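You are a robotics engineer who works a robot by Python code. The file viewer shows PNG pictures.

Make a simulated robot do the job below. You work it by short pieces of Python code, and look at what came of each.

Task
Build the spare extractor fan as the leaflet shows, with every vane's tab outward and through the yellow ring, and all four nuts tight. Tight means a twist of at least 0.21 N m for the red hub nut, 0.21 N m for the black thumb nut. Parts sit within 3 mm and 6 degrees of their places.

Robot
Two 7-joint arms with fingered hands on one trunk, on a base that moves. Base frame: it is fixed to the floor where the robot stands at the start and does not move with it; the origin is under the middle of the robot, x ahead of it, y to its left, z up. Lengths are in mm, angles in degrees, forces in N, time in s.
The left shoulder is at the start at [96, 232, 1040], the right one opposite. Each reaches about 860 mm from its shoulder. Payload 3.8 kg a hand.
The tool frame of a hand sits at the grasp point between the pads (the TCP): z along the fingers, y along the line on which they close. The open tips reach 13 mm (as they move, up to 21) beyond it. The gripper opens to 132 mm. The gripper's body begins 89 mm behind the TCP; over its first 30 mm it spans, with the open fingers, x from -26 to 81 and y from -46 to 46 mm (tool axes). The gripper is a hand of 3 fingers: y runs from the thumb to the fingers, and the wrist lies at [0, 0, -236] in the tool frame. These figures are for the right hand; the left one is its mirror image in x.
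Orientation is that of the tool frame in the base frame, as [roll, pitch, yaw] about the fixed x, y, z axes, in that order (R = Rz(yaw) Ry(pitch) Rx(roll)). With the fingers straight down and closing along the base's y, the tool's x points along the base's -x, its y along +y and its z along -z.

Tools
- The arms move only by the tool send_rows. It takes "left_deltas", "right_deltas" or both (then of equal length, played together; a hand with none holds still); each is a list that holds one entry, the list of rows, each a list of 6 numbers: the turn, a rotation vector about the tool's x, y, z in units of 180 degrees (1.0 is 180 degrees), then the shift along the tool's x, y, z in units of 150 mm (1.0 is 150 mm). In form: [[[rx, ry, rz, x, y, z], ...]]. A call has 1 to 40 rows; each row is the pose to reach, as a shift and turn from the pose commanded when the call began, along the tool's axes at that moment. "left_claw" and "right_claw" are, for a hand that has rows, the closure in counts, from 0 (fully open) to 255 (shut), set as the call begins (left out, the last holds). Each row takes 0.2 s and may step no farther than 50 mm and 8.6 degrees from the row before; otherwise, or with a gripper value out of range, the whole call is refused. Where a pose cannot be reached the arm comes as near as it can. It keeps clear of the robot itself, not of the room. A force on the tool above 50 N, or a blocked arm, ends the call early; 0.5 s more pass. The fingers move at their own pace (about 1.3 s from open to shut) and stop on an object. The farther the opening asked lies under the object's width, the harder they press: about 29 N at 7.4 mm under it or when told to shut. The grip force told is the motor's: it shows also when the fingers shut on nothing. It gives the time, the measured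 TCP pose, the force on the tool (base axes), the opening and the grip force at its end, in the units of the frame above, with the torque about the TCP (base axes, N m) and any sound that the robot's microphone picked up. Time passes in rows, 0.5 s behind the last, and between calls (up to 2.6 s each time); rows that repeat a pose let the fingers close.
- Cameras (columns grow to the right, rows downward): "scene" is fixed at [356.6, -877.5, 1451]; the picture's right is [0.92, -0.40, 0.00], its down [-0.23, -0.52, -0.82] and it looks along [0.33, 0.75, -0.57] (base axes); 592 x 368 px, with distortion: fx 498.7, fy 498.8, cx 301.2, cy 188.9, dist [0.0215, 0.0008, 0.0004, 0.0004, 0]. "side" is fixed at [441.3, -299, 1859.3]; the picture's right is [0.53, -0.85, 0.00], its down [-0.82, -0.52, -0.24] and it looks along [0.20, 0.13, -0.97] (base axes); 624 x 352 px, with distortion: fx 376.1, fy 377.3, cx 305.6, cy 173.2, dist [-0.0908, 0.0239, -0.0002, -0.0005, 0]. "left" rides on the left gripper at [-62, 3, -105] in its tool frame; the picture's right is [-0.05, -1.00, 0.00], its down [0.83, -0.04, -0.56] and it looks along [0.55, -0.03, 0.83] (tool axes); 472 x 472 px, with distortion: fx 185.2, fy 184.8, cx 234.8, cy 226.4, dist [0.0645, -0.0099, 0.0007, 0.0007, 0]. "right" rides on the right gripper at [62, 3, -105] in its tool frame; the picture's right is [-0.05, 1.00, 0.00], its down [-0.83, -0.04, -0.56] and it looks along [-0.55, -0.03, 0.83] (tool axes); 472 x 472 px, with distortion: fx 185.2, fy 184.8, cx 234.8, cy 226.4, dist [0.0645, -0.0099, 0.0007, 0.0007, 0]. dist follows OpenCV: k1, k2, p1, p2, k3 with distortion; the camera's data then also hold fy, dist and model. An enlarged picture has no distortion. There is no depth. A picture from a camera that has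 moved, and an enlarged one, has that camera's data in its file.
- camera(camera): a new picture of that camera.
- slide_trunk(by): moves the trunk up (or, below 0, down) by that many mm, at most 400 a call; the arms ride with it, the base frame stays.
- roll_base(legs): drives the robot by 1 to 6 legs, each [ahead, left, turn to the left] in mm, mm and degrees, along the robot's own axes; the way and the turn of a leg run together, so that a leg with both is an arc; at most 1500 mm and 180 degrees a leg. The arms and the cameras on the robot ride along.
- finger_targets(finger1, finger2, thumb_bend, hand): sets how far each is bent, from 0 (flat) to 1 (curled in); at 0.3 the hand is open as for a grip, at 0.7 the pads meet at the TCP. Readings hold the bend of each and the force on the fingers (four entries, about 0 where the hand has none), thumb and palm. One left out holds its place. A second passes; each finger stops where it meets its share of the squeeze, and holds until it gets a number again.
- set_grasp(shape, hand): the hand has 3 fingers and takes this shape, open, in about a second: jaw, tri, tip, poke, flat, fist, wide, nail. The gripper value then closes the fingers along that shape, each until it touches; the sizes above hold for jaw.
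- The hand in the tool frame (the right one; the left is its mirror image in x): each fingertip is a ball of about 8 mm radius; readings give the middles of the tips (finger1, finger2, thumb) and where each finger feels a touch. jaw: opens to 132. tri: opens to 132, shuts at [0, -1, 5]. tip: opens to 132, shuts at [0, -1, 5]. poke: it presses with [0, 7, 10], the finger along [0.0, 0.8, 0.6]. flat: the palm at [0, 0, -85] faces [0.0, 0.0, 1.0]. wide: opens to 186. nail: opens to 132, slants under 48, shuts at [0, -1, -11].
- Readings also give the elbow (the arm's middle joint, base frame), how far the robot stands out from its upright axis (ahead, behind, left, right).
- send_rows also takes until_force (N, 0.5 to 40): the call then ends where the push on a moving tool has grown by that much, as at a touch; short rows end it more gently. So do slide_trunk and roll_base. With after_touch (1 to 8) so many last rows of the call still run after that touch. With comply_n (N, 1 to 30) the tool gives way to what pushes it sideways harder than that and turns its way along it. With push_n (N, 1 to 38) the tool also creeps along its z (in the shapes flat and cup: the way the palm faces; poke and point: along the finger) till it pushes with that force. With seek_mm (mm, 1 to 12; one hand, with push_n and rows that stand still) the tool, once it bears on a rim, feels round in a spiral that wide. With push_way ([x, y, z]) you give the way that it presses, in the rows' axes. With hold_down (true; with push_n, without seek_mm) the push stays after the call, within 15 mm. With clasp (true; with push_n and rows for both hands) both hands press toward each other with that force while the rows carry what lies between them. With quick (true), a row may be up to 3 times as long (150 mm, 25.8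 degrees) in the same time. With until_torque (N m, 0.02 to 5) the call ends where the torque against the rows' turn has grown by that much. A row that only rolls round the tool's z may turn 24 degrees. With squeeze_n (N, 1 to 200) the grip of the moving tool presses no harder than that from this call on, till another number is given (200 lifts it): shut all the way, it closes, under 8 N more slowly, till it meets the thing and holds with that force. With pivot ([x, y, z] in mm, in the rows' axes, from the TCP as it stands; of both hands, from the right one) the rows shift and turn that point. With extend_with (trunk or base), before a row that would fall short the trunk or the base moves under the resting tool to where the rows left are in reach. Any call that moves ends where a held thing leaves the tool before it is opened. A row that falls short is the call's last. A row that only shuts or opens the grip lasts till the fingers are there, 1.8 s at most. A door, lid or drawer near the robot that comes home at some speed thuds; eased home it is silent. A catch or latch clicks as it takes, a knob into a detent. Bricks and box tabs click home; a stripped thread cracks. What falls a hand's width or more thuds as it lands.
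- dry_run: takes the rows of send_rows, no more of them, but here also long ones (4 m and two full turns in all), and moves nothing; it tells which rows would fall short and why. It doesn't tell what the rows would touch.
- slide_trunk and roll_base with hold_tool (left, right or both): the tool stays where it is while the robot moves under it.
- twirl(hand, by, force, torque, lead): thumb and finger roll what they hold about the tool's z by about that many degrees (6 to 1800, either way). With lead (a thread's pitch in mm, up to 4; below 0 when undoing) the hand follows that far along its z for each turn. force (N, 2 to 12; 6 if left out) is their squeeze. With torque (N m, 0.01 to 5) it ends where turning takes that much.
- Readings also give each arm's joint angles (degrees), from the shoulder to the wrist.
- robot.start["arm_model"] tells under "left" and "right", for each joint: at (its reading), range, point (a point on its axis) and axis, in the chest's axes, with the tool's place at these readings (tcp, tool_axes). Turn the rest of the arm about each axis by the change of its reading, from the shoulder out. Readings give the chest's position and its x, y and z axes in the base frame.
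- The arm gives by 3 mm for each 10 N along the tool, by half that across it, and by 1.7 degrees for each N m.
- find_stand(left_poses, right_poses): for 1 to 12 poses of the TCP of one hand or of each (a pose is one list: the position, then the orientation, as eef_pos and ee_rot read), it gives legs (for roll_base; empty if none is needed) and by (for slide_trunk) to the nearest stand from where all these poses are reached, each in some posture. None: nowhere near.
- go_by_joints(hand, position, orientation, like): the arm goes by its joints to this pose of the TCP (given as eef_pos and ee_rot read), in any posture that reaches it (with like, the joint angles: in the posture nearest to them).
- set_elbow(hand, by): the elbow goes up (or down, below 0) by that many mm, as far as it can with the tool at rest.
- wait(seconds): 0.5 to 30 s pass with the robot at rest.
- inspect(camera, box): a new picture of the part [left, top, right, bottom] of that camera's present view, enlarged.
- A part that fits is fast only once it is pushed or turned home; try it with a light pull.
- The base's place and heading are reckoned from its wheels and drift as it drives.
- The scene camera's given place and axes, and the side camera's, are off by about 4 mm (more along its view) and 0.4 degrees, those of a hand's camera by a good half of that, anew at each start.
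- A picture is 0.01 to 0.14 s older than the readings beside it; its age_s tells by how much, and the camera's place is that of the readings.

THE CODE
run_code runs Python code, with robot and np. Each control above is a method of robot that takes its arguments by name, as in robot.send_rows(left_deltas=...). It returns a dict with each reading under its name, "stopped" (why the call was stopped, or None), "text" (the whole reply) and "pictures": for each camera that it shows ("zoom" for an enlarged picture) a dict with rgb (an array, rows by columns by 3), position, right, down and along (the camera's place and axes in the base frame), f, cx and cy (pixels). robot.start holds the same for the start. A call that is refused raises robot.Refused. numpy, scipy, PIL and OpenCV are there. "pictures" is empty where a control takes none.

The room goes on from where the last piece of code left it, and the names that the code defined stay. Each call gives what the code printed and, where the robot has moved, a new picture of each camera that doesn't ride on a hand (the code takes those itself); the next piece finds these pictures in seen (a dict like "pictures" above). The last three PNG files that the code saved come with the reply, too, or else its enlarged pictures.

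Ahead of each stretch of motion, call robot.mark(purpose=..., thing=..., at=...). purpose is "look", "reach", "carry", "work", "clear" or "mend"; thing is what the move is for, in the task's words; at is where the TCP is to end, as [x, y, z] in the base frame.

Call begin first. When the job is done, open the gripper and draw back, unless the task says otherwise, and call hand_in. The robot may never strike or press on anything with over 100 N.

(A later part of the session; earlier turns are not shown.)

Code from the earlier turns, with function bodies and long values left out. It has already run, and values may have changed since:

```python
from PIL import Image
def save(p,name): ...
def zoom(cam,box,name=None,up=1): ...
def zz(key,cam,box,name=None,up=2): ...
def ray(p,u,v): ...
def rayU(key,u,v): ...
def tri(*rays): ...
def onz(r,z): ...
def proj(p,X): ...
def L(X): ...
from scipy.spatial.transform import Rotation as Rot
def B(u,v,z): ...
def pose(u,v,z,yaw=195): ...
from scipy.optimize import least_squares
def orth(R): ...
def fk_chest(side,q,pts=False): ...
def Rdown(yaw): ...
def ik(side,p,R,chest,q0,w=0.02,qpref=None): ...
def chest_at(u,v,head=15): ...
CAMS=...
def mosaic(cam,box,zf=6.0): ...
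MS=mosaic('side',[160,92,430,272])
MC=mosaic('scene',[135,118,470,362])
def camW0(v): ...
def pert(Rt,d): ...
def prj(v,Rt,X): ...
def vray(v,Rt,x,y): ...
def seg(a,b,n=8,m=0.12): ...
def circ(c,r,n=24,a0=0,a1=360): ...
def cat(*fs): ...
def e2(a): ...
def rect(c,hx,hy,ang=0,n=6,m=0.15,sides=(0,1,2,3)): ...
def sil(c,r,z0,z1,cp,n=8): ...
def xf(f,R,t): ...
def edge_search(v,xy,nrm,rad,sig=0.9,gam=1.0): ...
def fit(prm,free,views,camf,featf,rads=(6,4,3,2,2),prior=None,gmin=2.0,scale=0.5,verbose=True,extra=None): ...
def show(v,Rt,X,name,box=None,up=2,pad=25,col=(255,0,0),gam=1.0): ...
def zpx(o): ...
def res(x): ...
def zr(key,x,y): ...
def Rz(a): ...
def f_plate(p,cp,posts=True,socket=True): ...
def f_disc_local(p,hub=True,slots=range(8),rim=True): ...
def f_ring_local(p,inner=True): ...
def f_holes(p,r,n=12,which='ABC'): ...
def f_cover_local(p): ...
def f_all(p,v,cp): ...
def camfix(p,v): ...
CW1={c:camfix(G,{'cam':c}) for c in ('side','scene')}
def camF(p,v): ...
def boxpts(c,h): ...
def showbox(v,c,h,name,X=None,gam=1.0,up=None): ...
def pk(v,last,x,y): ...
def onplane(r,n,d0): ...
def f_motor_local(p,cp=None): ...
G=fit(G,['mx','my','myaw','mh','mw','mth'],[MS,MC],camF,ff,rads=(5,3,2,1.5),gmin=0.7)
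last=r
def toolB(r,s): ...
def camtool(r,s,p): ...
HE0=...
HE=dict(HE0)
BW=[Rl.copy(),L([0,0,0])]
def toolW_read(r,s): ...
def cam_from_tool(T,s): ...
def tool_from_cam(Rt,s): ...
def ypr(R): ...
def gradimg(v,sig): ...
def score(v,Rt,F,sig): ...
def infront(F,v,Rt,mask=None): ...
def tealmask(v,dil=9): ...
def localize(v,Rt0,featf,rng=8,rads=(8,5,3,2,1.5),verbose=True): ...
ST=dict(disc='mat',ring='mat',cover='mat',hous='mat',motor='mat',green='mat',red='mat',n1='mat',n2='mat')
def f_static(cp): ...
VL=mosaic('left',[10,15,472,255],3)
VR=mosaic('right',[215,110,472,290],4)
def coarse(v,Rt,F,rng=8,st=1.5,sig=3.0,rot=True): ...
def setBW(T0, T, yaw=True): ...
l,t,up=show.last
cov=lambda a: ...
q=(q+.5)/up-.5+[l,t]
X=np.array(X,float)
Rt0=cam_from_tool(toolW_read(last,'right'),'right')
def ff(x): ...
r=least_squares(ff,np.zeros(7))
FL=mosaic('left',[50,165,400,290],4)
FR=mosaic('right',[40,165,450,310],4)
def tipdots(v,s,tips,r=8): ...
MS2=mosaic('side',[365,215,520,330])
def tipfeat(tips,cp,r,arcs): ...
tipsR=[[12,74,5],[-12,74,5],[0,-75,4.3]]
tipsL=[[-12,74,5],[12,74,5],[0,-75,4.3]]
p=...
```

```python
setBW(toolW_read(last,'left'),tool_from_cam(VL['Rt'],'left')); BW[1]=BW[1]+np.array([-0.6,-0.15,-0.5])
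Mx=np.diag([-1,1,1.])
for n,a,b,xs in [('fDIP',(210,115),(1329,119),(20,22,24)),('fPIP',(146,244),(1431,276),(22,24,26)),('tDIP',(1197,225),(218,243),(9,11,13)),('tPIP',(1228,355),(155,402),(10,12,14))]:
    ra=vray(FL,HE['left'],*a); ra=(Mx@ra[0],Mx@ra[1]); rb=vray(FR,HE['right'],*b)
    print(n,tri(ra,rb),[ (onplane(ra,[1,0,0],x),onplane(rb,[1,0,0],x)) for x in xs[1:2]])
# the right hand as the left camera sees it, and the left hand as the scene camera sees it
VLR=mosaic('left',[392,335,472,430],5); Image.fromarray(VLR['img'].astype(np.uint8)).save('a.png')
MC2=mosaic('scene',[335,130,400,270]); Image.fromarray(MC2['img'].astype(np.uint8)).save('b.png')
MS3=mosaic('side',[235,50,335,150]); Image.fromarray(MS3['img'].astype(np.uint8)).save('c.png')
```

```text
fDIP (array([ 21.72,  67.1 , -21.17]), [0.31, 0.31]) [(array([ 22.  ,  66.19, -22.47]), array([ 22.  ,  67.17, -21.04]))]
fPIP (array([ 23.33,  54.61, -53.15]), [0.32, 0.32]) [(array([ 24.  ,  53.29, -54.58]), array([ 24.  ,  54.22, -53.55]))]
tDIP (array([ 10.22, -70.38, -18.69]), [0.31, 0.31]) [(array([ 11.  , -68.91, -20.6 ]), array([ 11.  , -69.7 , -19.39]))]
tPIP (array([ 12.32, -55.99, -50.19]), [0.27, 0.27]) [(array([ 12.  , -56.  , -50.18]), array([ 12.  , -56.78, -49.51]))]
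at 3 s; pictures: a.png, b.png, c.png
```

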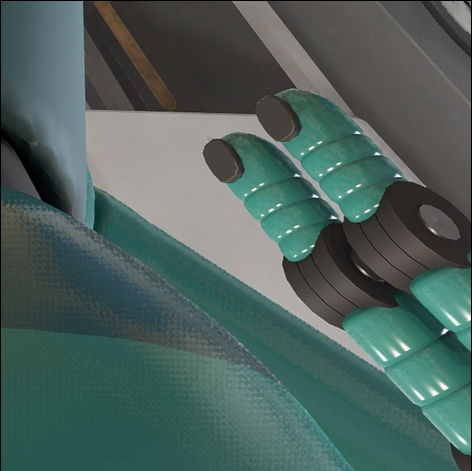

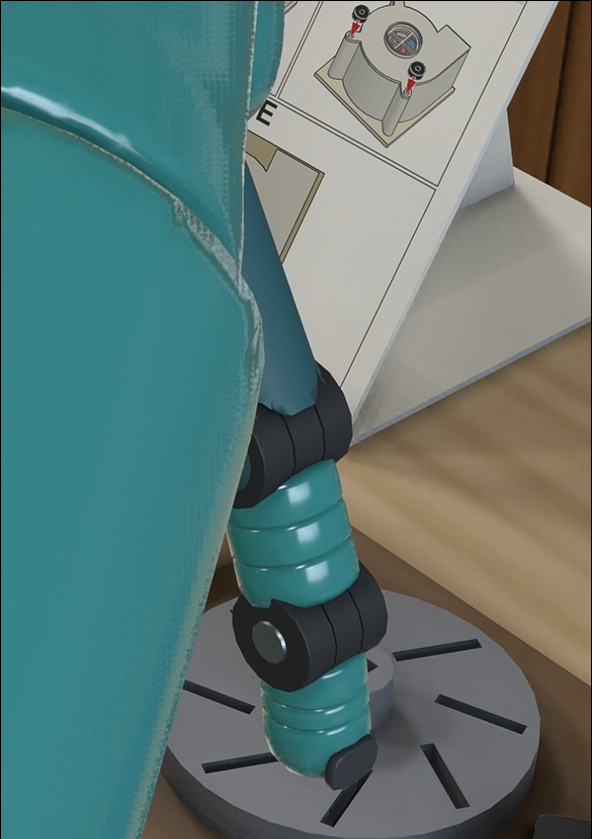

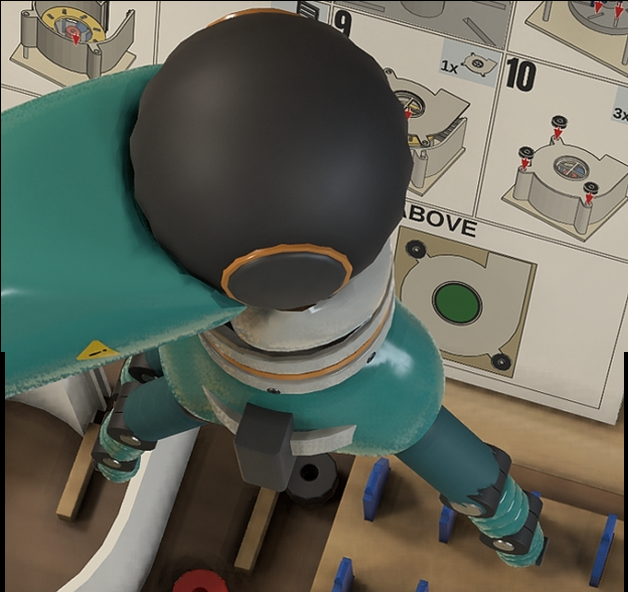

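```python
robot.mark(purpose='reach',thing='red hub nut',at=[float(x) for x in np.round(B(122.5,95.8,15))])
r=robot.set_grasp(shape='tip',hand='left'); print(r['text']); last=r
```

```text
clock: 4.1
left_eef_pos: [652.1, -112.7, 1108.6]
left_ee_rot: [180.0, 0.0, -164.8]
left_wrist_force: [-0.6, 0.3, 0.3]
left_torque: [0.01, 0.0, 0.02]
left_opening: 131.8
left_finger_force: 0.0
left_shape: tip
left_bend: [0.3, 0.3, 0.3]
left_finger forces: [0.0, 0.0, 0.0, 0.1, 0.0, 0.0]
left_fingertips: [[-12.8, 74.0, 5.4], [12.1, 74.4, 5.3], [0.5, -75.5, 4.1]]
left_joint angles: [148.6, 39.7, -69.5, 65.0, -67.3, 115.2, -24.3]
left_elbow: [464.6, 74.1, 1206.3]
right_eef_pos: [549.9, -478.8, 1115.7]
right_ee_rot: [-180.0, 0.0, -164.9]
right_wrist_force: [-0.3, -0.7, -0.8]
right_torque: [-0.01, 0.02, -0.02]
right_opening: 132.0
right_finger_force: 0.0
right_shape: jaw
right_bend: [0.3, 0.3, 0.3]
right_finger forces: [0.1, 0.0, 0.0, 0.0, 0.0, 0.0]
right_fingertips: [[11.8, 73.3, 5.1], [-12.1, 73.6, 4.7], [-0.1, -76.1, 4.6]]
right_joint angles: [51.3, 131.9, 21.5, 107.8, -36.5, 110.3, 133.4]
right_elbow: [392.9, -701.3, 1231.2]
trunk travel left (down, up): [-325.0, 157.0]
robot x, y, heading: [169.2, -262.8, 14.8]
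stands out: [594.0, 283.0, 319.0, 563.0]
chest position: [217.3, -248.1, 1025.6]
chest axes: [[0.8283, 0.2231, -0.514], [-0.2601, 0.9656, 0.0], [0.4963, 0.1337, 0.8578]]
at 4 s; pictures: scene, side
```

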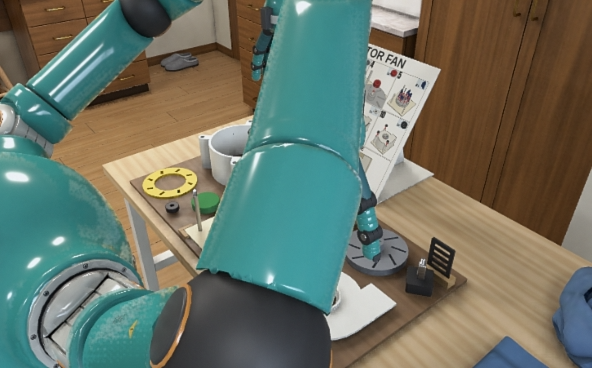

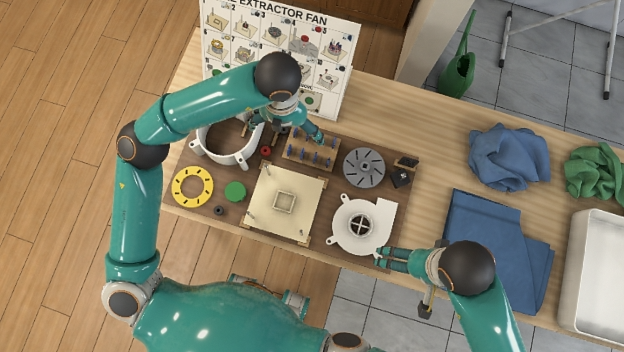

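```python
from scipy.interpolate import PchipInterpolator
EST={s:tool_from_cam(v['Rt'],s) for s,v in (('left',VL),('right',VR))}
def yawof(R): return float(np.degrees(np.arctan2(R[1,0],R[0,0])))
def wrap(a): return (a+180)%360-180
YAW={'left':yawof(EST['left'][0])%360,'right':yawof(EST['right'][0])%360}   # unwrapped yaw
def Rof(yaw,tx=0,ty=0): return Rot.from_rotvec(np.radians([tx,ty,0])).as_matrix()@Rdown(yaw)
def state(s):
    R,t=EST[s]; y=YAW[s]+wrap(yawof(R)-YAW[s]); YAW[s]=y
    rv=np.degrees(Rot.from_matrix(R@Rdown(y).T).as_rotvec()); return np.r_[t,y+rv[2],rv[:2]]
def wp(x,y,z,yaw,tx=0,ty=0): return np.array([x,y,z,yaw,tx,ty],float)
def spline(ws,blend=25):
    # polyline through the way points with rounded corners, densely sampled
    ws=[np.asarray(w,float) for w in ws]; M=np.array([1,1,1,4.2,4.2,4.2]); out=[ws[0]]
    for i in range(1,len(ws)):
        a,b=ws[i-1],ws[i]
        if i==len(ws)-1: out+=list(np.linspace(out[-1],b,30)[1:]); break
        c=ws[i+1]; la,lc=np.linalg.norm((b-a)*M),np.linalg.norm((c-b)*M)
        bl=blend[i-1] if isinstance(blend,(list,tuple)) else blend
        p0=b+(a-b)*min(bl/max(la,1e-6),0.5); p1=b+(c-b)*min(bl/max(lc,1e-6),0.5)
        out+=list(np.linspace(out[-1],p0,30)[1:])
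        out+=[(1-u)**2*p0+2*u*(1-u)*b+u*u*p1 for u in np.linspace(0,1,15)[1:]]
    return np.array(out)
def timed(D,vmax=38,wmax=8.2,v0=8,v1=5,acc=9,n=None):
    ds=np.maximum(np.linalg.norm(np.diff(D[:,:3],axis=0),axis=1),np.linalg.norm(np.diff(D[:,3:],axis=0),axis=1)*vmax/wmax)+1e-9
    s=np.r_[0,np.cumsum(ds)]; S=s[-1]; g=np.linspace(0,S,400)
    vv=np.minimum(vmax,np.minimum(np.sqrt(min(v0,vmax)**2+2*acc*g),np.sqrt(min(v1,vmax)**2+2*acc*0.8*(S-g))))
    T=np.r_[0,np.cumsum(np.diff(g)/(0.5*(vv[1:]+vv[:-1])))]; N=n or max(1,int(np.ceil(T[-1])))
    si=np.interp(np.linspace(0,T[-1],N+1)[1:],T,g)
    return np.stack([np.interp(si,s,D[:,k]) for k in range(6)],1)
def rows_of(s,W,start=None):
    w0=state(s) if start is None else start; R0=Rof(*w0[3:]); rows=[]; prev=np.zeros(3)
    for w in W:
        rv=Rot.from_matrix(R0.T@Rof(*w[3:])).as_rotvec(); n=np.linalg.norm(rv)
        if n>1e-6:
            rv=min((rv/n*(n+2*np.pi*k) for k in (-2,-1,0,1,2)),key=lambda a:np.linalg.norm(a-prev))
        prev=rv; rows.append([round(float(x),6) for x in np.r_[rv/np.pi,R0.T@(w[:3]-w0[:3])/150]])
    return rows
def plan(s,ws,blend=25,**k): return timed(spline([state(s)]+list(ws),blend),**k)
def Wb(x): return [float(a) for a in np.round(BW[0].T@(np.asarray(x[:3])-BW[1]),1)]
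def mark(purpose,thing,w): robot.mark(purpose=purpose,thing=thing,at=Wb(w))
LOG=[]
def brief(r,s):
    T=toolW_read(r,s)
    print(f"[{r['clock']}] {s} read {T[1]} yaw {yawof(T[0]):.1f} F {BW[0]@np.array(r[s+'_wrist_force'])} T {BW[0]@np.array(r[s+'_torque'])} open {r[s+'_opening']} grip {r[s+'_finger_force']} ff {r[s+'_finger forces']} q {r[s+'_joint angles']} tips {r[s+'_fingertips']} trunk {r['trunk travel left (down, up)'][1]} stopped {r['stopped']}")
    known=('clock','left_','right_','trunk','robot x','stands','chest')
    ex=[l for l in r['text'].split('\n') if not l.startswith(known)]
    if ex: print('   >>',' | '.join(ex))
def send(Ws,claw=None,quiet=False,**k):
    global last
    claw=claw or {}; n=max(len(W) for W in Ws.values()); args={}
    for s,W in Ws.items():
        W=np.vstack([W]+[W[-1:]]*(n-len(W))); args[s+'_deltas']=[rows_of(s,W)]
        if s in claw: args[s+'_claw']=int(claw[s])
    r=robot.send_rows(**args,**k); last=r; LOG.append((r,{s:W[-1] for s,W in Ws.items()}))
    for s,W in Ws.items():
        if r['stopped'] is None and not any(x in k for x in ('push_n','comply_n')): EST[s]=(Rof(*W[-1][3:]),W[-1][:3].copy()); YAW[s]=W[-1][3]
        else:
            T=toolW_read(r,s); EST[s]=T; YAW[s]=min((w[3] for w in W),key=lambda y:abs(wrap(y-yawof(T[0]))))
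        if not quiet: brief(r,s)
    return r
def dry(s,ws):
    W=[]; a=state(s)
    for w in ws:
        n=int(max(1,np.ceil(abs(w[3]-a[3])/60))); W+=list(np.linspace(a,w,n+1)[1:]); a=np.asarray(w)
    print(robot.dry_run(**{s+'_deltas':[rows_of(s,W)]})['text'])
print(state('left'),state('right'))
dry('right',[wp(140,-292,130,217.8),wp(156.8,-289.2,25,217.8),wp(156.8,-289.2,130,217.8),wp(0,0,130,270),wp(0,0,30,270),wp(0,0,130,270),wp(158,-185,100,300),wp(158,-185,20,300),wp(158,-185,150,300),wp(0,0,150,300),wp(0,0,55,300)])
```

```text
[105.85  14.86 273.25 180.52  -0.02   0.02] [ -87.92 -311.95  281.2   180.32   -0.02    0.12]
right hand would fall short: row 4, 5, 6, 7, 8, 9, 10, 11 (row 4: joint 2 at its end (1 is at the shoulder); short by 213.0 mm and 34.0 degrees; another posture of the arm reaches the last pose; with extend_with the robot looks for a place from which the rows are in reach)
right fingertips at the last pose, as now bent (base frame): [[511.0, -215.0, 885.0], [494.0, -198.0, 885.0], [609.0, -101.0, 887.0]]
at 4 s; pictures: scene, side
```

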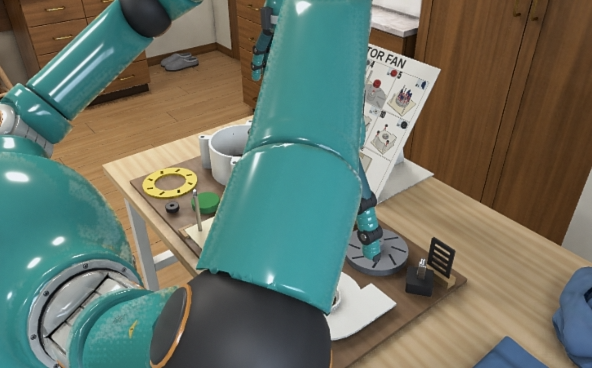

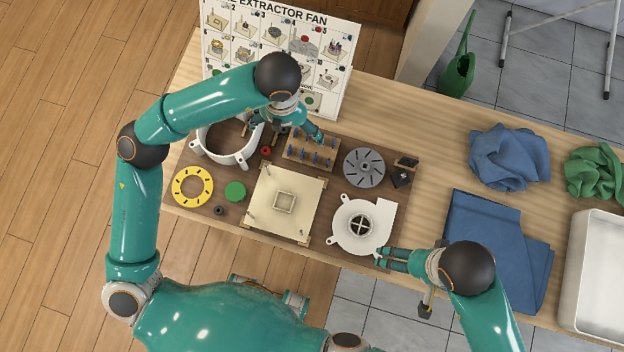

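```python
def chestW(r): return BW[0]@np.array(r['chest position'])+BW[1],BW[0]@orth(np.array(r['chest axes']).T)
ch=chestW(last); print(ch[0])
q0=np.array(last['right_joint angles'])
for z in (150,):
  for pref in ([116,81,-75,96,-79,92,95],[110,90,-60,96,-60,92,100]):
    q1,e=ik('right',[156.8,-289.2,z],Rdown(217.8),ch,np.array(pref,float)); print(z,q1,e)
    for u in np.linspace(0,1,9):
        p,R,ps_=fk_chest('right',q0+(q1-q0)*u,True); print('  ',ch[1]@p+ch[0],ypr(ch[1]@R),ch[1]@ps_[3]+ch[0])
```

```text
[-349.67   -6.5   189.95]
150 [128.41  76.48 -71.89  85.02 -74.97 106.57  92.9 ] 0.004788700261286896
   [ -87.11 -314.73  281.04] [  -0.03   -0.06 -179.66] [-295.02 -489.22  391.71]
   [ -61.36 -348.6   271.37] [   6.52   -2.47 -179.71] [-290.25 -515.41  357.63]
   [ -32.49 -372.26  252.5 ] [  11.89   -3.55 -178.27] [-273.99 -533.46  324.3 ]
   [  -0.2  -382.55  227.97] [  15.71   -3.3  -175.19] [-247.75 -542.34  295.37]
   [  34.2  -378.81  202.01] [  17.54   -2.02 -170.5 ] [-214.07 -541.56  273.99]
   [  68.57 -363.03  178.48] [  16.97   -0.29 -164.39] [-176.32 -531.24  262.47]
   [ 100.92 -339.33  160.41] [  13.79    1.16 -157.24] [-138.29 -512.04  262.08]
   [ 130.26 -313.    150.14] [   8.03    1.49 -149.6 ] [-103.81 -485.14  272.93]
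   [ 156.8 -289.2  150. ] [   0.    -0.  -142.2] [ -76.39 -452.09  294.05]
150 [124.74  75.67 -66.12  84.93 -77.07 108.94  93.51] 0.007228488521026233
   [ -87.11 -314.73  281.04] [  -0.03   -0.06 -179.66] [-295.02 -489.22  391.71]
   [ -61.51 -348.96  271.82] [   6.17   -2.53 -179.58] [-289.51 -515.38  357.56]
   [ -32.94 -373.31  253.46] [  11.25   -3.66 -178.12] [-272.94 -533.43  324.04]
   [  -1.01 -384.65  229.36] [  14.86   -3.49 -175.09] [-246.67 -542.38  294.58]
   [  33.17 -382.12  203.64] [  16.61   -2.3  -170.48] [-213.07 -541.73  272.18]
   [  67.6  -367.27  180.13] [  16.11   -0.61 -164.47] [-175.26 -531.55  259.09]
   [ 100.28 -343.69  161.86] [  13.13    0.85 -157.39] [-136.77 -512.42  256.61]
   [ 130.04 -316.08  151.12] [   7.68    1.29 -149.74] [-101.24 -485.39  264.99]
   [ 156.8 -289.2  150. ] [   0.    -0.  -142.2] [ -72.03 -451.92  283.43]
at 4 s; pictures: none, as the robot has not moved
```

```python
def go_j(s,w,like):
    global last
    R=BW[0].T@Rof(*w[3:]); eul=[float(a) for a in Rot.from_matrix(R).as_euler('xyz',degrees=True)]
    r=robot.go_by_joints(hand=s,position=[float(a) for a in BW[0].T@(w[:3]-BW[1])],orientation=eul,like=[float(a) for a in like]); last=r
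    EST[s]=(Rof(*w[3:]),w[:3].copy()); YAW[s]=w[3]; brief(r,s); return r
def roi(s,Rt,X,pad=6):
    c=CAMS[s]; Y=(np.asarray(X,float)-Rt[1])@Rt[0].T; Y=Y[Y[:,2]>15]; x=Y[:,0]/Y[:,2]; y=Y[:,1]/Y[:,2]; r2=np.minimum(x*x+y*y,3.2); k=1+c['dist'][0]*r2+c['dist'][1]*r2*r2
    u=c['cx']+c['fx']*x*k; v=c['cy']+c['fy']*y*k
    return [max(u.min()-pad,0),max(v.min()-pad,0),min(u.max()+pad,c['w']),min(v.max()+pad,c['h'])]
HIST=[]
def look(s,box=(20,15,452,340),zf=3.5,featf=None,rng=4,name=None,update=True,verbose=False):
    v=mosaic(s,box,zf); w0=state(s); Rt=localize(v,cam_from_tool(EST[s],s),featf or f_static,rng=rng,verbose=verbose)
    T=tool_from_cam(Rt,s); old=EST[s]; EST[s]=T; w1=state(s)
    xy=prj(v,Rt,v['F'][0]); t2=prj(v,Rt,v['F'][0]+.1*v['F'][1])-xy; t2/=np.linalg.norm(t2,axis=1)[:,None]; off,g=edge_search(v,xy,np.stack([-t2[:,1],t2[:,0]],1),2.5)
    print(f"{s} seen {w1} d_cmd {w1-w0} d_read {T[1]-toolW_read(last,s)[1]} n={len(off)} inl={np.mean((np.abs(off)<0.7)&(g>1.5)):.2f} sd={np.array(list(v['sd'].values()))}")
    HIST.append(dict(s=s,Rt=Rt,cmd=w0,r=last))
    if not update: EST[s]=old
    if name: show(v,Rt,v['F'][0],name,box=[0,0,v['img'].shape[1],v['img'].shape[0]],up=min(1.0,1400/v['img'].shape[1]))
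    return v
mark('reach','motor',[156.8,-289.2,25])
go_j('right',wp(156.8,-289.2,150,217.8),[126,76,-69,85,-76,107,93])
v=look('right',name='a.png')
```

```text
[7.2] right read [ 156.21 -289.54  150.65] yaw -142.2 F [-0.58  0.15  1.2 ] T [0.   0.01 0.01] open 132.0 grip 0.1 ff [0.0, 0.1, 0.1, 0.1, 0.0, 0.1] q [125.7, 75.9, -67.1, 84.7, -76.7, 108.9, 93.1] tips [[11.8, 73.3, 5.1], [-12.1, 73.6, 4.7], [-0.1, -76.1, 4.6]] trunk 157.0 stopped None
right seen [ 156.39 -289.4   150.01  217.82    0.07    0.18] d_cmd [-0.41 -0.2   0.01  0.02  0.07  0.18] d_read [ 0.17  0.14 -0.64] n=269 inl=0.81 sd=[0.03 0.04 0.02 0.17 0.17 0.12]
at 7 s; pictures: scene, side, a.png
```

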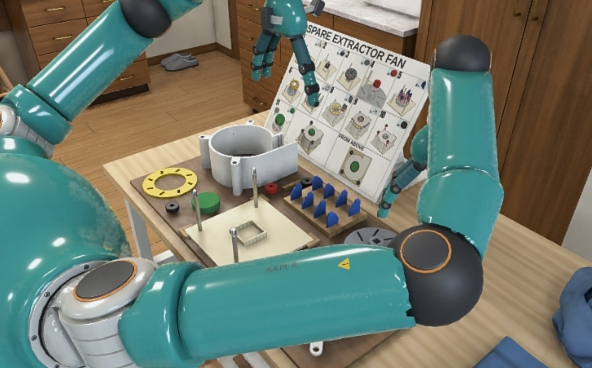

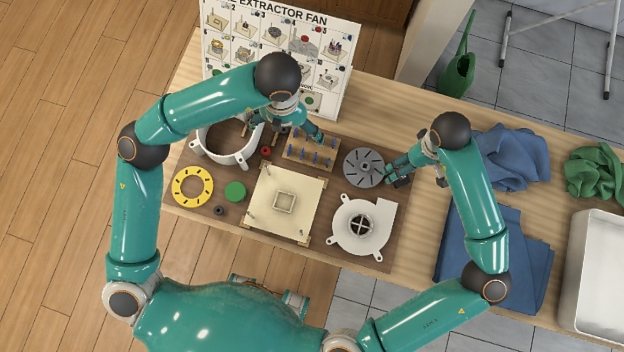

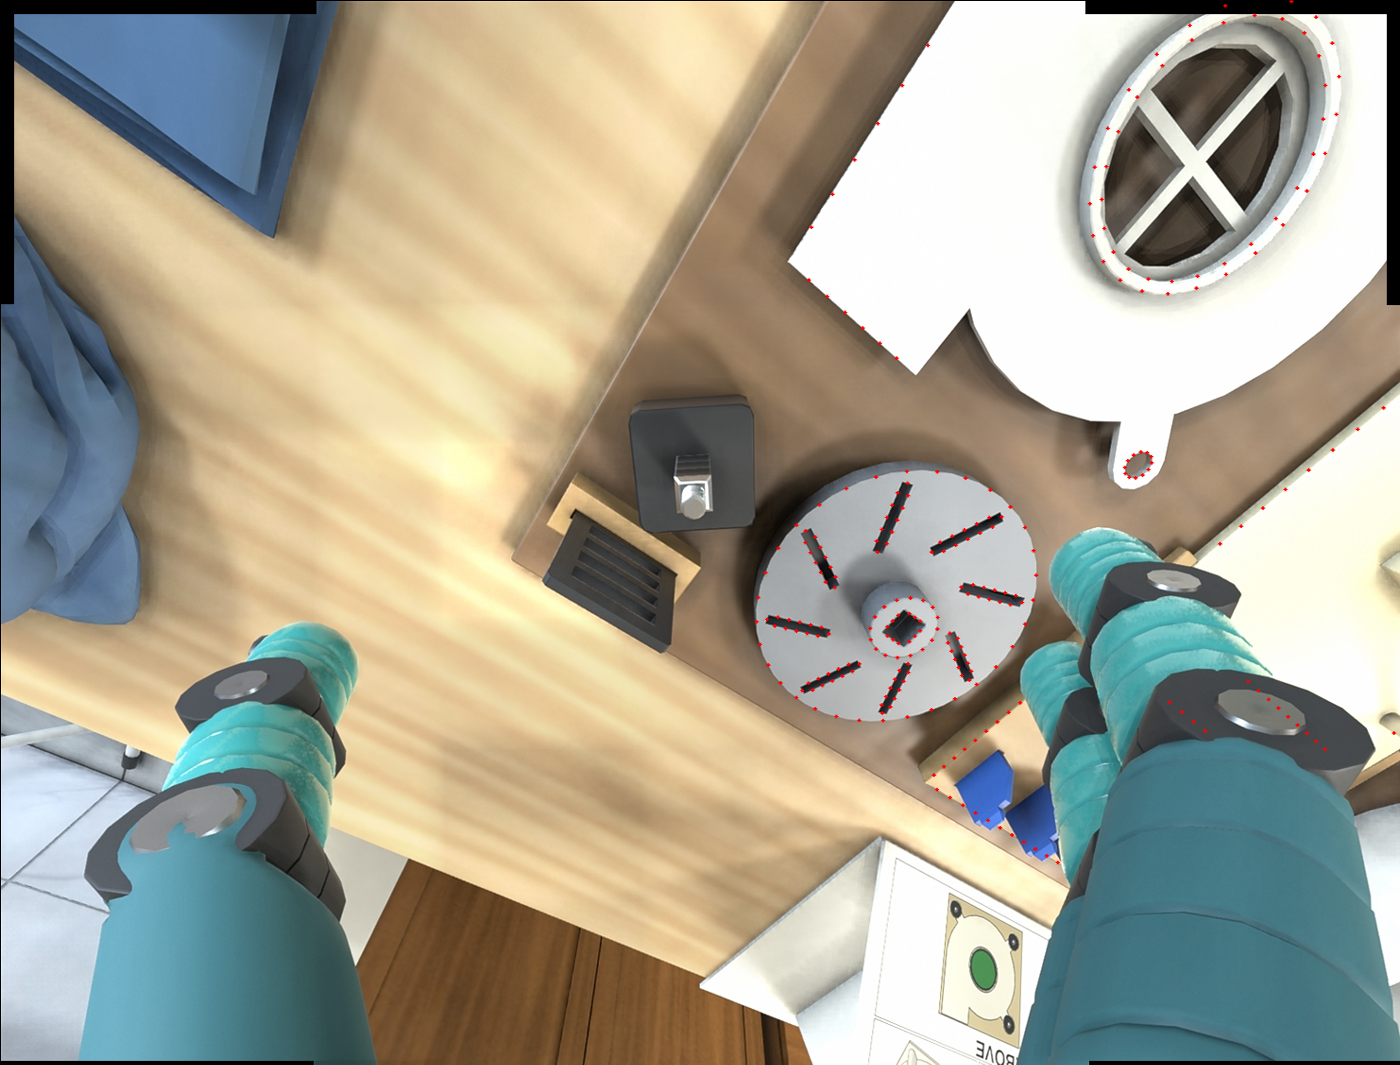

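```python
# add the mat's edges and the grille to the static features (from the first pictures)
G.update(mx0=-105.,mx1=237.5,my0=-330.,my1=329.,mtz=-5.5,qx=196.8,qy=-294.4,qw=23.,qz=69.8,qt=4.,qyaw=0.)
print(onz(vray(MS,CW1['side'],22,653),-5.5),onz(vray(MS,CW1['side'],277,23),-5.5),onz(vray(MS,CW1['side'],1546,389),-5.5))
def f_mat(p):
    z=p['mtz']; a,b,c,d=p['mx0'],p['mx1'],p['my0'],p['my1']
    return cat(seg([b,c,z],[b,d,z],40,.01),seg([a,c,z],[b,c,z],20,.02),seg([a,d,z],[b,d,z],20,.02))
G=fit(G,['mx1','my0','my1'],[MS,MC],camF,lambda p,v,cp:f_mat(p),rads=(5,3,2,1.5))
def cnt(op): return int(round(255*(1-op/132)))
mark('reach','motor',[156.8,-289.2,25])
send({'right':plan('right',[wp(156.8,-289.2,48,217.8)],vmax=22,v0=4,acc=5),'left':plan('left',[wp(125,200,150,240)])},claw={'right':cnt(54)})
v=look('right',name='a.png')
```

```text
[-100.94  328.49   -5.5 ] [237.01 329.23  -5.5 ] [ 237.63 -328.92   -5.5 ]
[('side', 72, 80, 0.16), ('scene', 33, 80, 0.96)]
mx1=237.95(0.04) my0=-329.91(0.04) my1=329.52(0.07)
[9.8] right read [ 156.94 -289.52   48.25] yaw -142.2 F [0.51 0.38 0.7 ] T [-0.02  0.01 -0.01] open 54.1 grip 0.0 ff [0.1, 0.1, 0.1, 0.0, 0.0, 0.1] q [116.8, 78.5, -73.4, 93.2, -79.3, 94.2, 94.8] tips [[12.1, 34.5, 4.7], [-11.6, 35.1, 5.6], [0.1, -36.2, 4.2]] trunk 157.0 stopped None
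   >> left joints allow a turn about the tool's z of: [200.0, -160.0] | right joints allow a turn about the tool's z of: [80.0, -260.0]
[9.8] left read [125.88 199.62 149.25] yaw -120.0 F [ 0.5  -0.85  0.8 ] T [-0.01 -0.02 -0.02] open 131.8 grip 0.0 ff [0.1, 0.0, 0.0, 0.0, 0.0, 0.0] q [141.4, 71.8, -87.6, 93.4, -66.2, 97.3, 22.0] tips [[-12.8, 74.0, 5.4], [12.1, 74.4, 5.3], [0.5, -75.5, 4.1]] trunk 157.0 stopped None
   >> left joints allow a turn about the tool's z of: [200.0, -160.0] | right joints allow a turn about the tool's z of: [80.0, -260.0]
right seen [ 156.78 -288.91   47.8   217.78    0.08    0.06] d_cmd [-0.02  0.29 -0.2  -0.02  0.08  0.06] d_read [-0.17  0.61 -0.45] n=84 inl=0.89 sd=[0.05 0.04 0.03 0.12 0.14 0.18]
at 10 s; pictures: scene, side, a.png
```

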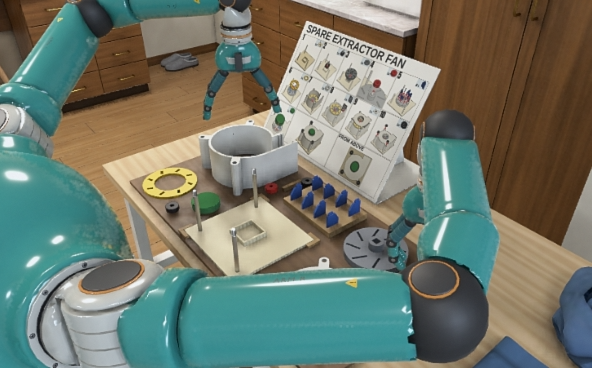

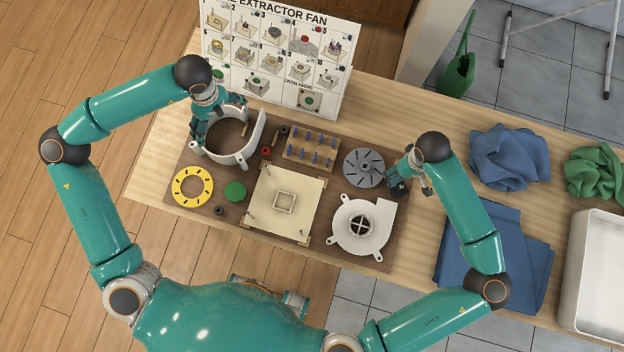

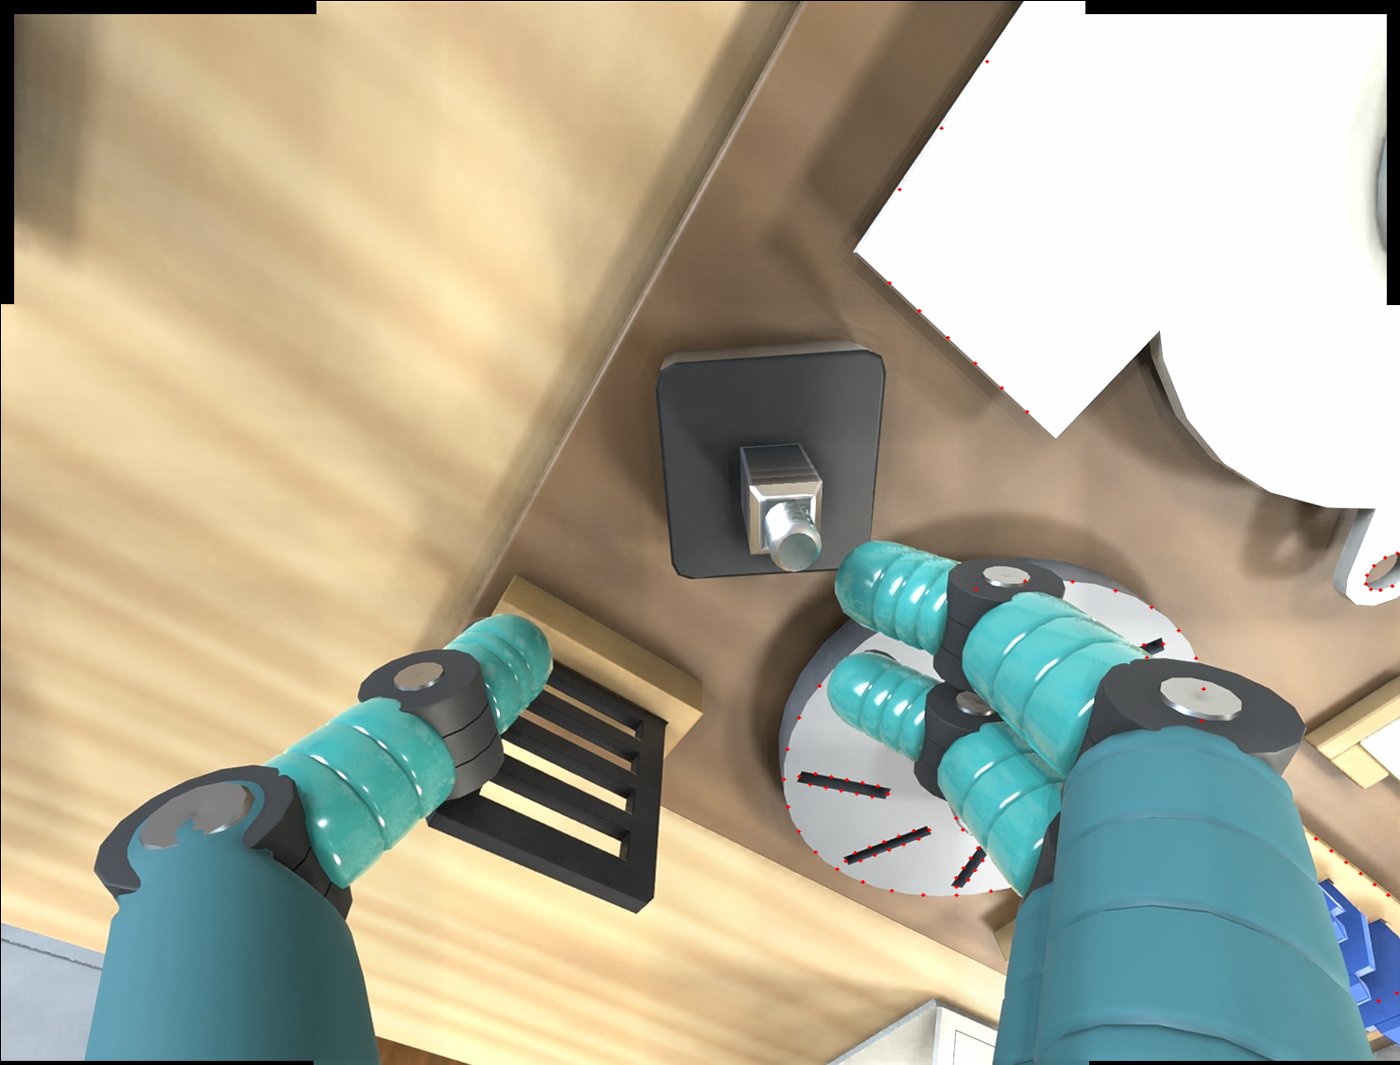

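```python
l,t,up=show.last
for n,px,x in [('fDIP',(1006,575),21.7),('fPIP',(1200,697),23.3),('tDIP',(419,675),10.2),('tPIP',(195,815),12.3)]:
    print(n,onplane(vray(v,HE['right'],(px[0]+.5)/up-.5+l,(px[1]+.5)/up-.5+t),[1,0,0],x))
def f_motor_local(p,cp=None):
    return cat(rect([0,0,p['mh']],p['mw'],p['mw'],0,10,0.15),circ([0,0,p['mth']],p['mtr'],12),rect([0,0,p['msz']],6,6,0,4,0.2))
G.update(msz=48.7,mw=21.6,mtr=3.)
vm=mosaic('right',roi('right',v['Rt'],boxpts((156.8,-289.2,26),(32,32,32)),0),6); vm['Rt']=v['Rt']
ff=lambda p,v,cp: xf(f_motor_local(p),Rz(p['myaw']),[p['mx'],p['my'],p['mz']])
G=fit(G,['mx','my','myaw','mh','mw','mth','msz','mtr'],[vm,MS,MC],camF,ff,rads=(5,3,2,1.5),gmin=0.7)
show(vm,vm['Rt'],ff(G,0,0)[0],'a.png',up=None);
```

```text
fDIP [ 21.7   46.7  -16.08]
fPIP [ 23.3   51.6  -49.89]
tDIP [ 10.2  -42.51 -17.69]
tPIP [ 12.3  -55.87 -49.44]
[('right', 32, 68, 0.73), ('side', 65, 68, 0.25), ('scene', 64, 68, 0.32)]
mx=156.58(0.04) my=-289.20(0.03) myaw=38.65(0.10) mh=21.85(0.08) mw=21.77(0.02) mth=63.76(0.08) msz=49.72(0.07) mtr=3.31(0.03)
at 10 s; pictures: a.png
```

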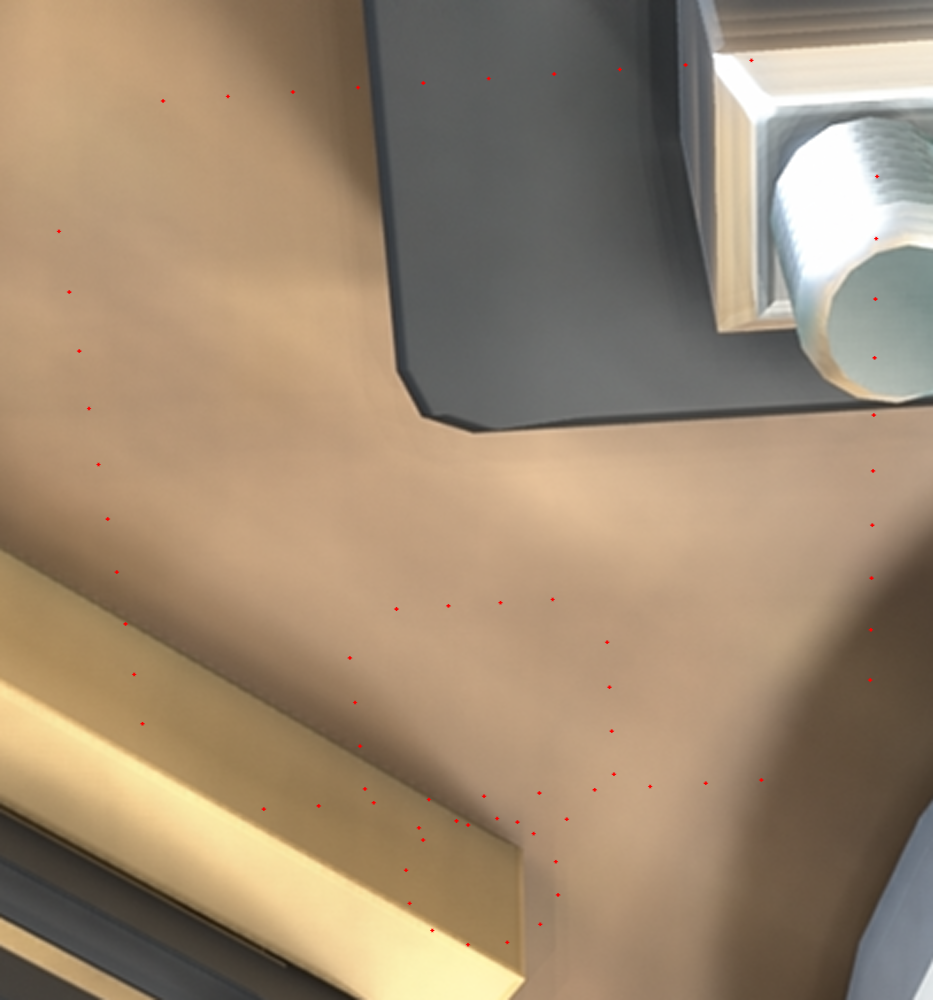

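```python
MS4=mosaic('side',[360,140,450,215]); show(MS4,CW1['side'],ff(G,0,0)[0],'a.png',box=[0,0,2000,2000],up=1.8)
v2=mosaic('right',[150,60,350,300],4); show(v2,v['Rt'],ff(G,0,0)[0],'b.png',box=[0,0,2000,2000],up=1.0)
print(last['text'])
```

```text
clock: 9.8
left_eef_pos: [625.1, 71.8, 984.9]
left_ee_rot: [-179.9, 0.0, -105.3]
left_wrist_force: [0.7, -0.7, 0.8]
left_torque: [-0.01, -0.02, -0.02]
left_opening: 131.8
left_finger_force: 0.0
left_shape: tip
left_bend: [0.3, 0.3, 0.3]
left_finger forces: [0.1, 0.0, 0.0, 0.0, 0.0, 0.0]
left_fingertips: [[-12.8, 74.0, 5.4], [12.1, 74.4, 5.3], [0.5, -75.5, 4.1]]
left_joint angles: [141.4, 71.8, -87.6, 93.4, -66.2, 97.3, 22.0]
left_elbow: [375.4, 229.5, 1170.0]
right_eef_pos: [779.1, -393.5, 883.9]
right_ee_rot: [180.0, 0.1, -127.5]
right_wrist_force: [0.4, 0.5, 0.7]
right_torque: [-0.02, 0.0, -0.01]
right_opening: 54.1
right_finger_force: 0.0
right_shape: jaw
right_bend: [0.54, 0.54, 0.53]
right_finger forces: [0.1, 0.1, 0.1, 0.0, 0.0, 0.1]
right_fingertips: [[12.1, 34.5, 4.7], [-11.6, 35.1, 5.6], [0.1, -36.2, 4.2]]
right_joint angles: [116.8, 78.5, -73.4, 93.2, -79.3, 94.2, 94.8]
right_elbow: [594.6, -626.7, 1091.5]
left joints allow a turn about the tool's z of: [200.0, -160.0]
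right joints allow a turn about the tool's z of: [80.0, -260.0]
trunk travel left (down, up): [-325.0, 157.0]
robot x, y, heading: [169.2, -262.8, 14.8]
stands out: [608.0, 283.0, 490.0, 535.0]
chest position: [217.3, -246.9, 1026.7]
chest axes: [[0.8294, 0.2233, -0.512], [-0.2601, 0.9656, -0.0001], [0.4944, 0.1332, 0.859]]
at 10 s; pictures: a.png, b.png
```

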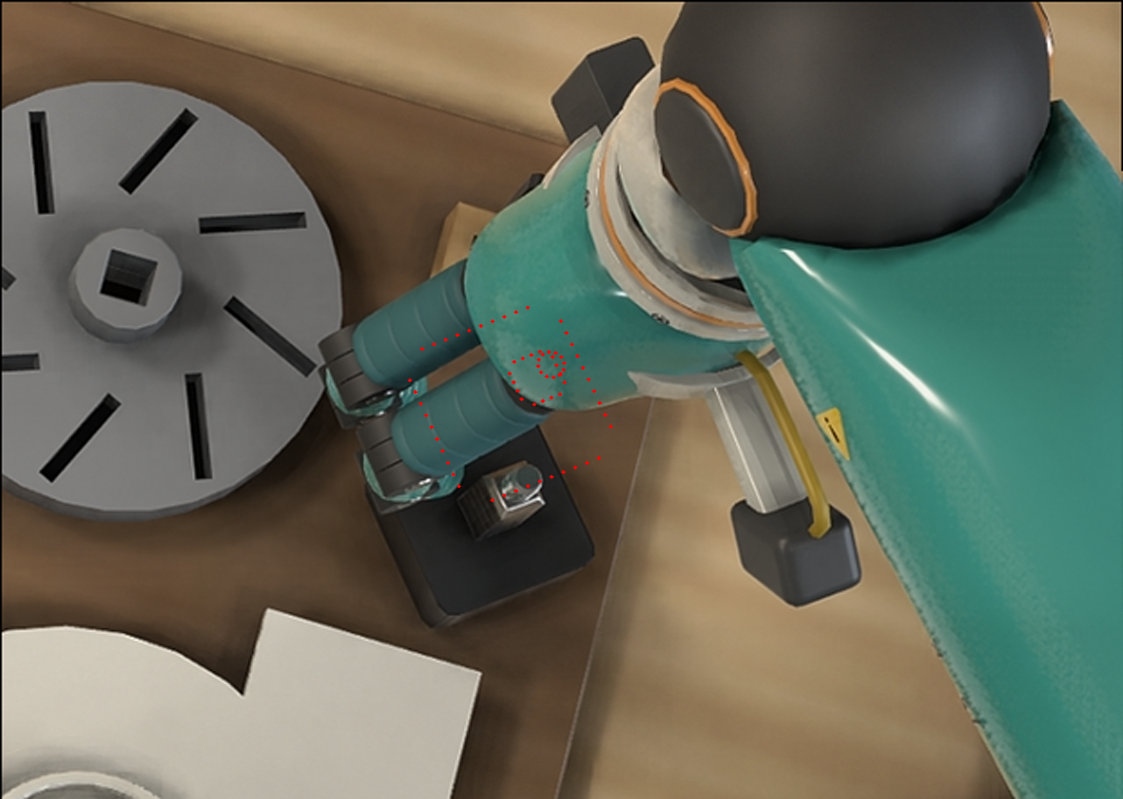

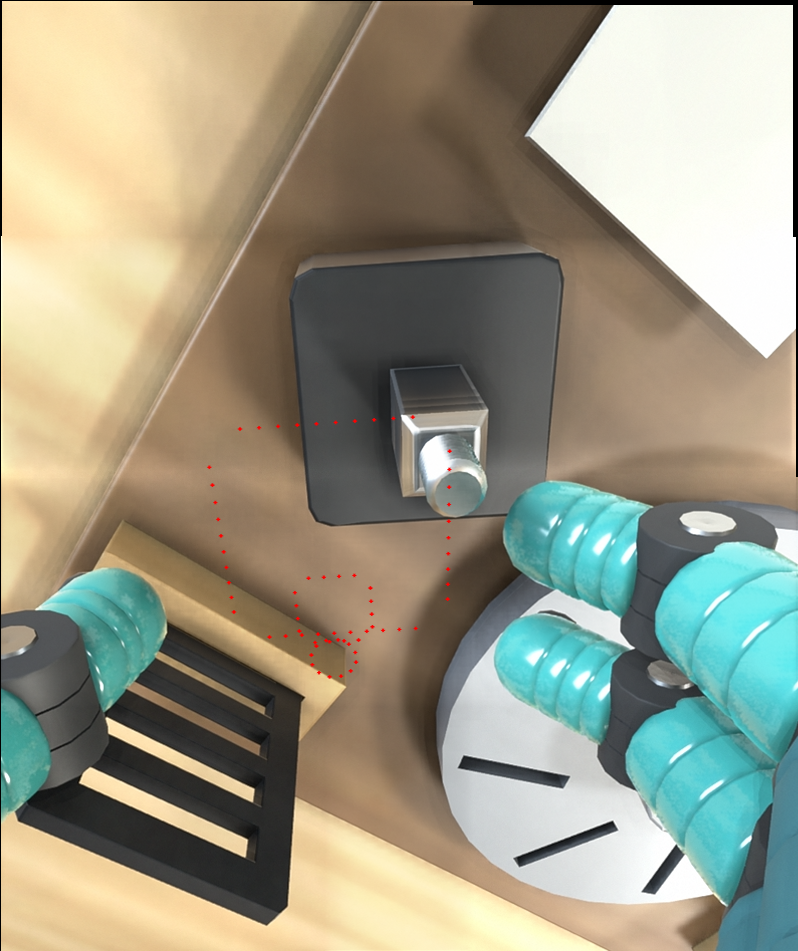

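```python
l,t,up=show.last
v2['Rt']=v['Rt']
x,e=tri(vray(v2,v2['Rt'],458+l,494+t),vray(MS4,CW1['side'],(524+.5)/1.8-.5,(479+.5)/1.8-.5)); print(x,e)
G.update(mx=x[0],my=x[1],mth=62.9,msz=49)
vm=mosaic('right',roi('right',v['Rt'],boxpts((x[0],x[1],26),(30,30,32)),0),6); vm['Rt']=v['Rt']
G=fit(G,['mx','my','myaw','mh','mw','mth','msz','mtr'],[vm,MS4],camF,ff,rads=(7,5,3,2,1.5),gmin=0.7)
show(vm,vm['Rt'],ff(G,0,0)[0],'a.png',up=None);
```

```text
[ 126.78 -289.96   56.81] [0.43, 0.43]
[('right', 67, 68, 0.11), ('side', 59, 68, 0.34)]
mx=126.85(0.02) my=-290.50(0.03) myaw=38.41(0.05) mh=21.80(0.12) mw=22.00(0.02) mth=63.92(0.10) msz=48.86(0.11) mtr=2.95(0.02)
at 10 s; pictures: a.png
```

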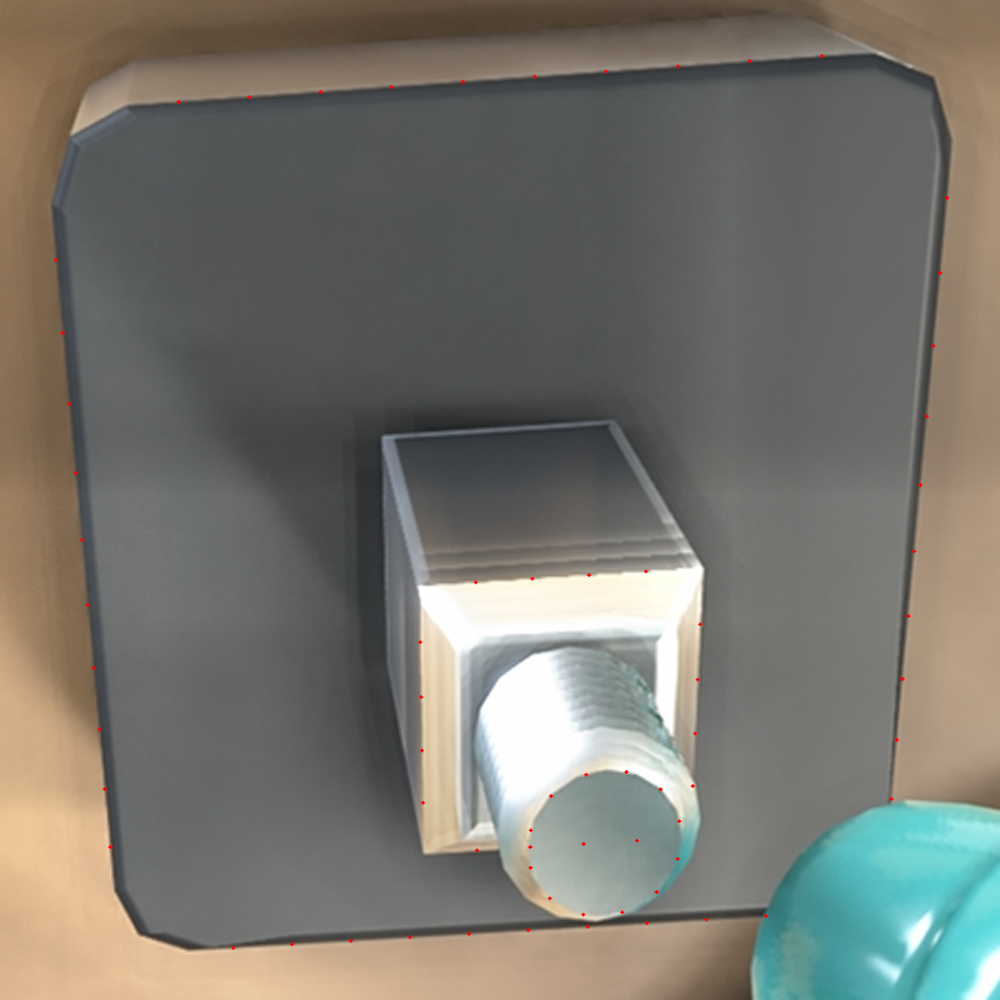

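```python
def f_static(cp):
    p=G; fs=[f_plate(p,cp,posts=ST['hous']=='mat',socket=ST['disc']!='on'),rect([p['rx'],p['ry'],p['rz']],p['rhx'],p['rhy'],p['ryaw'],14,0.06),f_mat(p)]
    if ST['disc'] in('mat','on'): fs.append(xf(f_disc_local(p,hub=ST['red']=='mat'),Rz(p['dyaw']),[p['dx'],p['dy'],p['dz']]))
    if ST['ring'] in('mat','on'): fs.append(xf(f_ring_local(p),Rz(p['yyaw']),[p['yx'],p['yy'],p['yz']]))
    if ST['cover'] in('mat','on'): fs.append(xf(f_cover_local(p),Rz(p['cyaw']),[p['cx'],p['cy'],p['cz']]))
    if ST['hous']=='mat': fs.append(xf(f_holes(p,p['hhr'],12),Rz(p['hyaw']),[p['hx'],p['hy'],p['hz']]))
    if ST['green']=='mat': fs.append(circ([p['gx'],p['gy'],p['gz']],p['gR'],20))
    for n in ('red','n1','n2'):
        if ST[n]=='mat': fs.append(circ([p[n+'x'],p[n+'y'],p[n+'z']],p['nhr'],12))
    return cat(*fs)
def tx(yaw): return e2(yaw)
def ty(yaw): return e2(yaw-90)
psi=G['myaw']+180; c=np.array([G['mx'],G['my'],0])-3*tx(psi)+0.45*ty(psi)
mark('reach','motor',[c[0],c[1],17])
send({'right':plan('right',[wp(c[0],c[1],40,psi),wp(c[0],c[1],17,psi)],blend=10,vmax=14,v0=3,v1=3,acc=4)},claw={'right':cnt(50.5)})
v=look('right',name='a.png',featf=lambda cp:cat(f_static(cp),ff(G,0,0)))
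```

```text
[11.5] right read [ 130.29 -289.46   16.85] yaw -141.9 F [ 0.29 -0.49 -0.3 ] T [0.01 0.02 0.02] open 50.8 grip 0.1 ff [0.1, 0.0, 0.0, 0.0, 0.1, 0.1] q [112.7, 82.1, -73.5, 101.8, -80.4, 89.9, 98.2] tips [[12.1, 33.4, 5.4], [-11.9, 33.1, 5.0], [-0.3, -34.5, 3.3]] trunk 157.0 stopped None
   >> right joints allow a turn about the tool's z of: [70.0, -270.0]
right seen [ 129.57 -288.55   16.27  218.27    0.04    0.06] d_cmd [ 0.65 -0.26 -0.73 -0.14  0.04  0.06] d_read [-0.72  0.91 -0.58] n=206 inl=0.77 sd=[0.02 0.02 0.01 0.05 0.03 0.05]
at 11 s; pictures: scene, side, a.png
```

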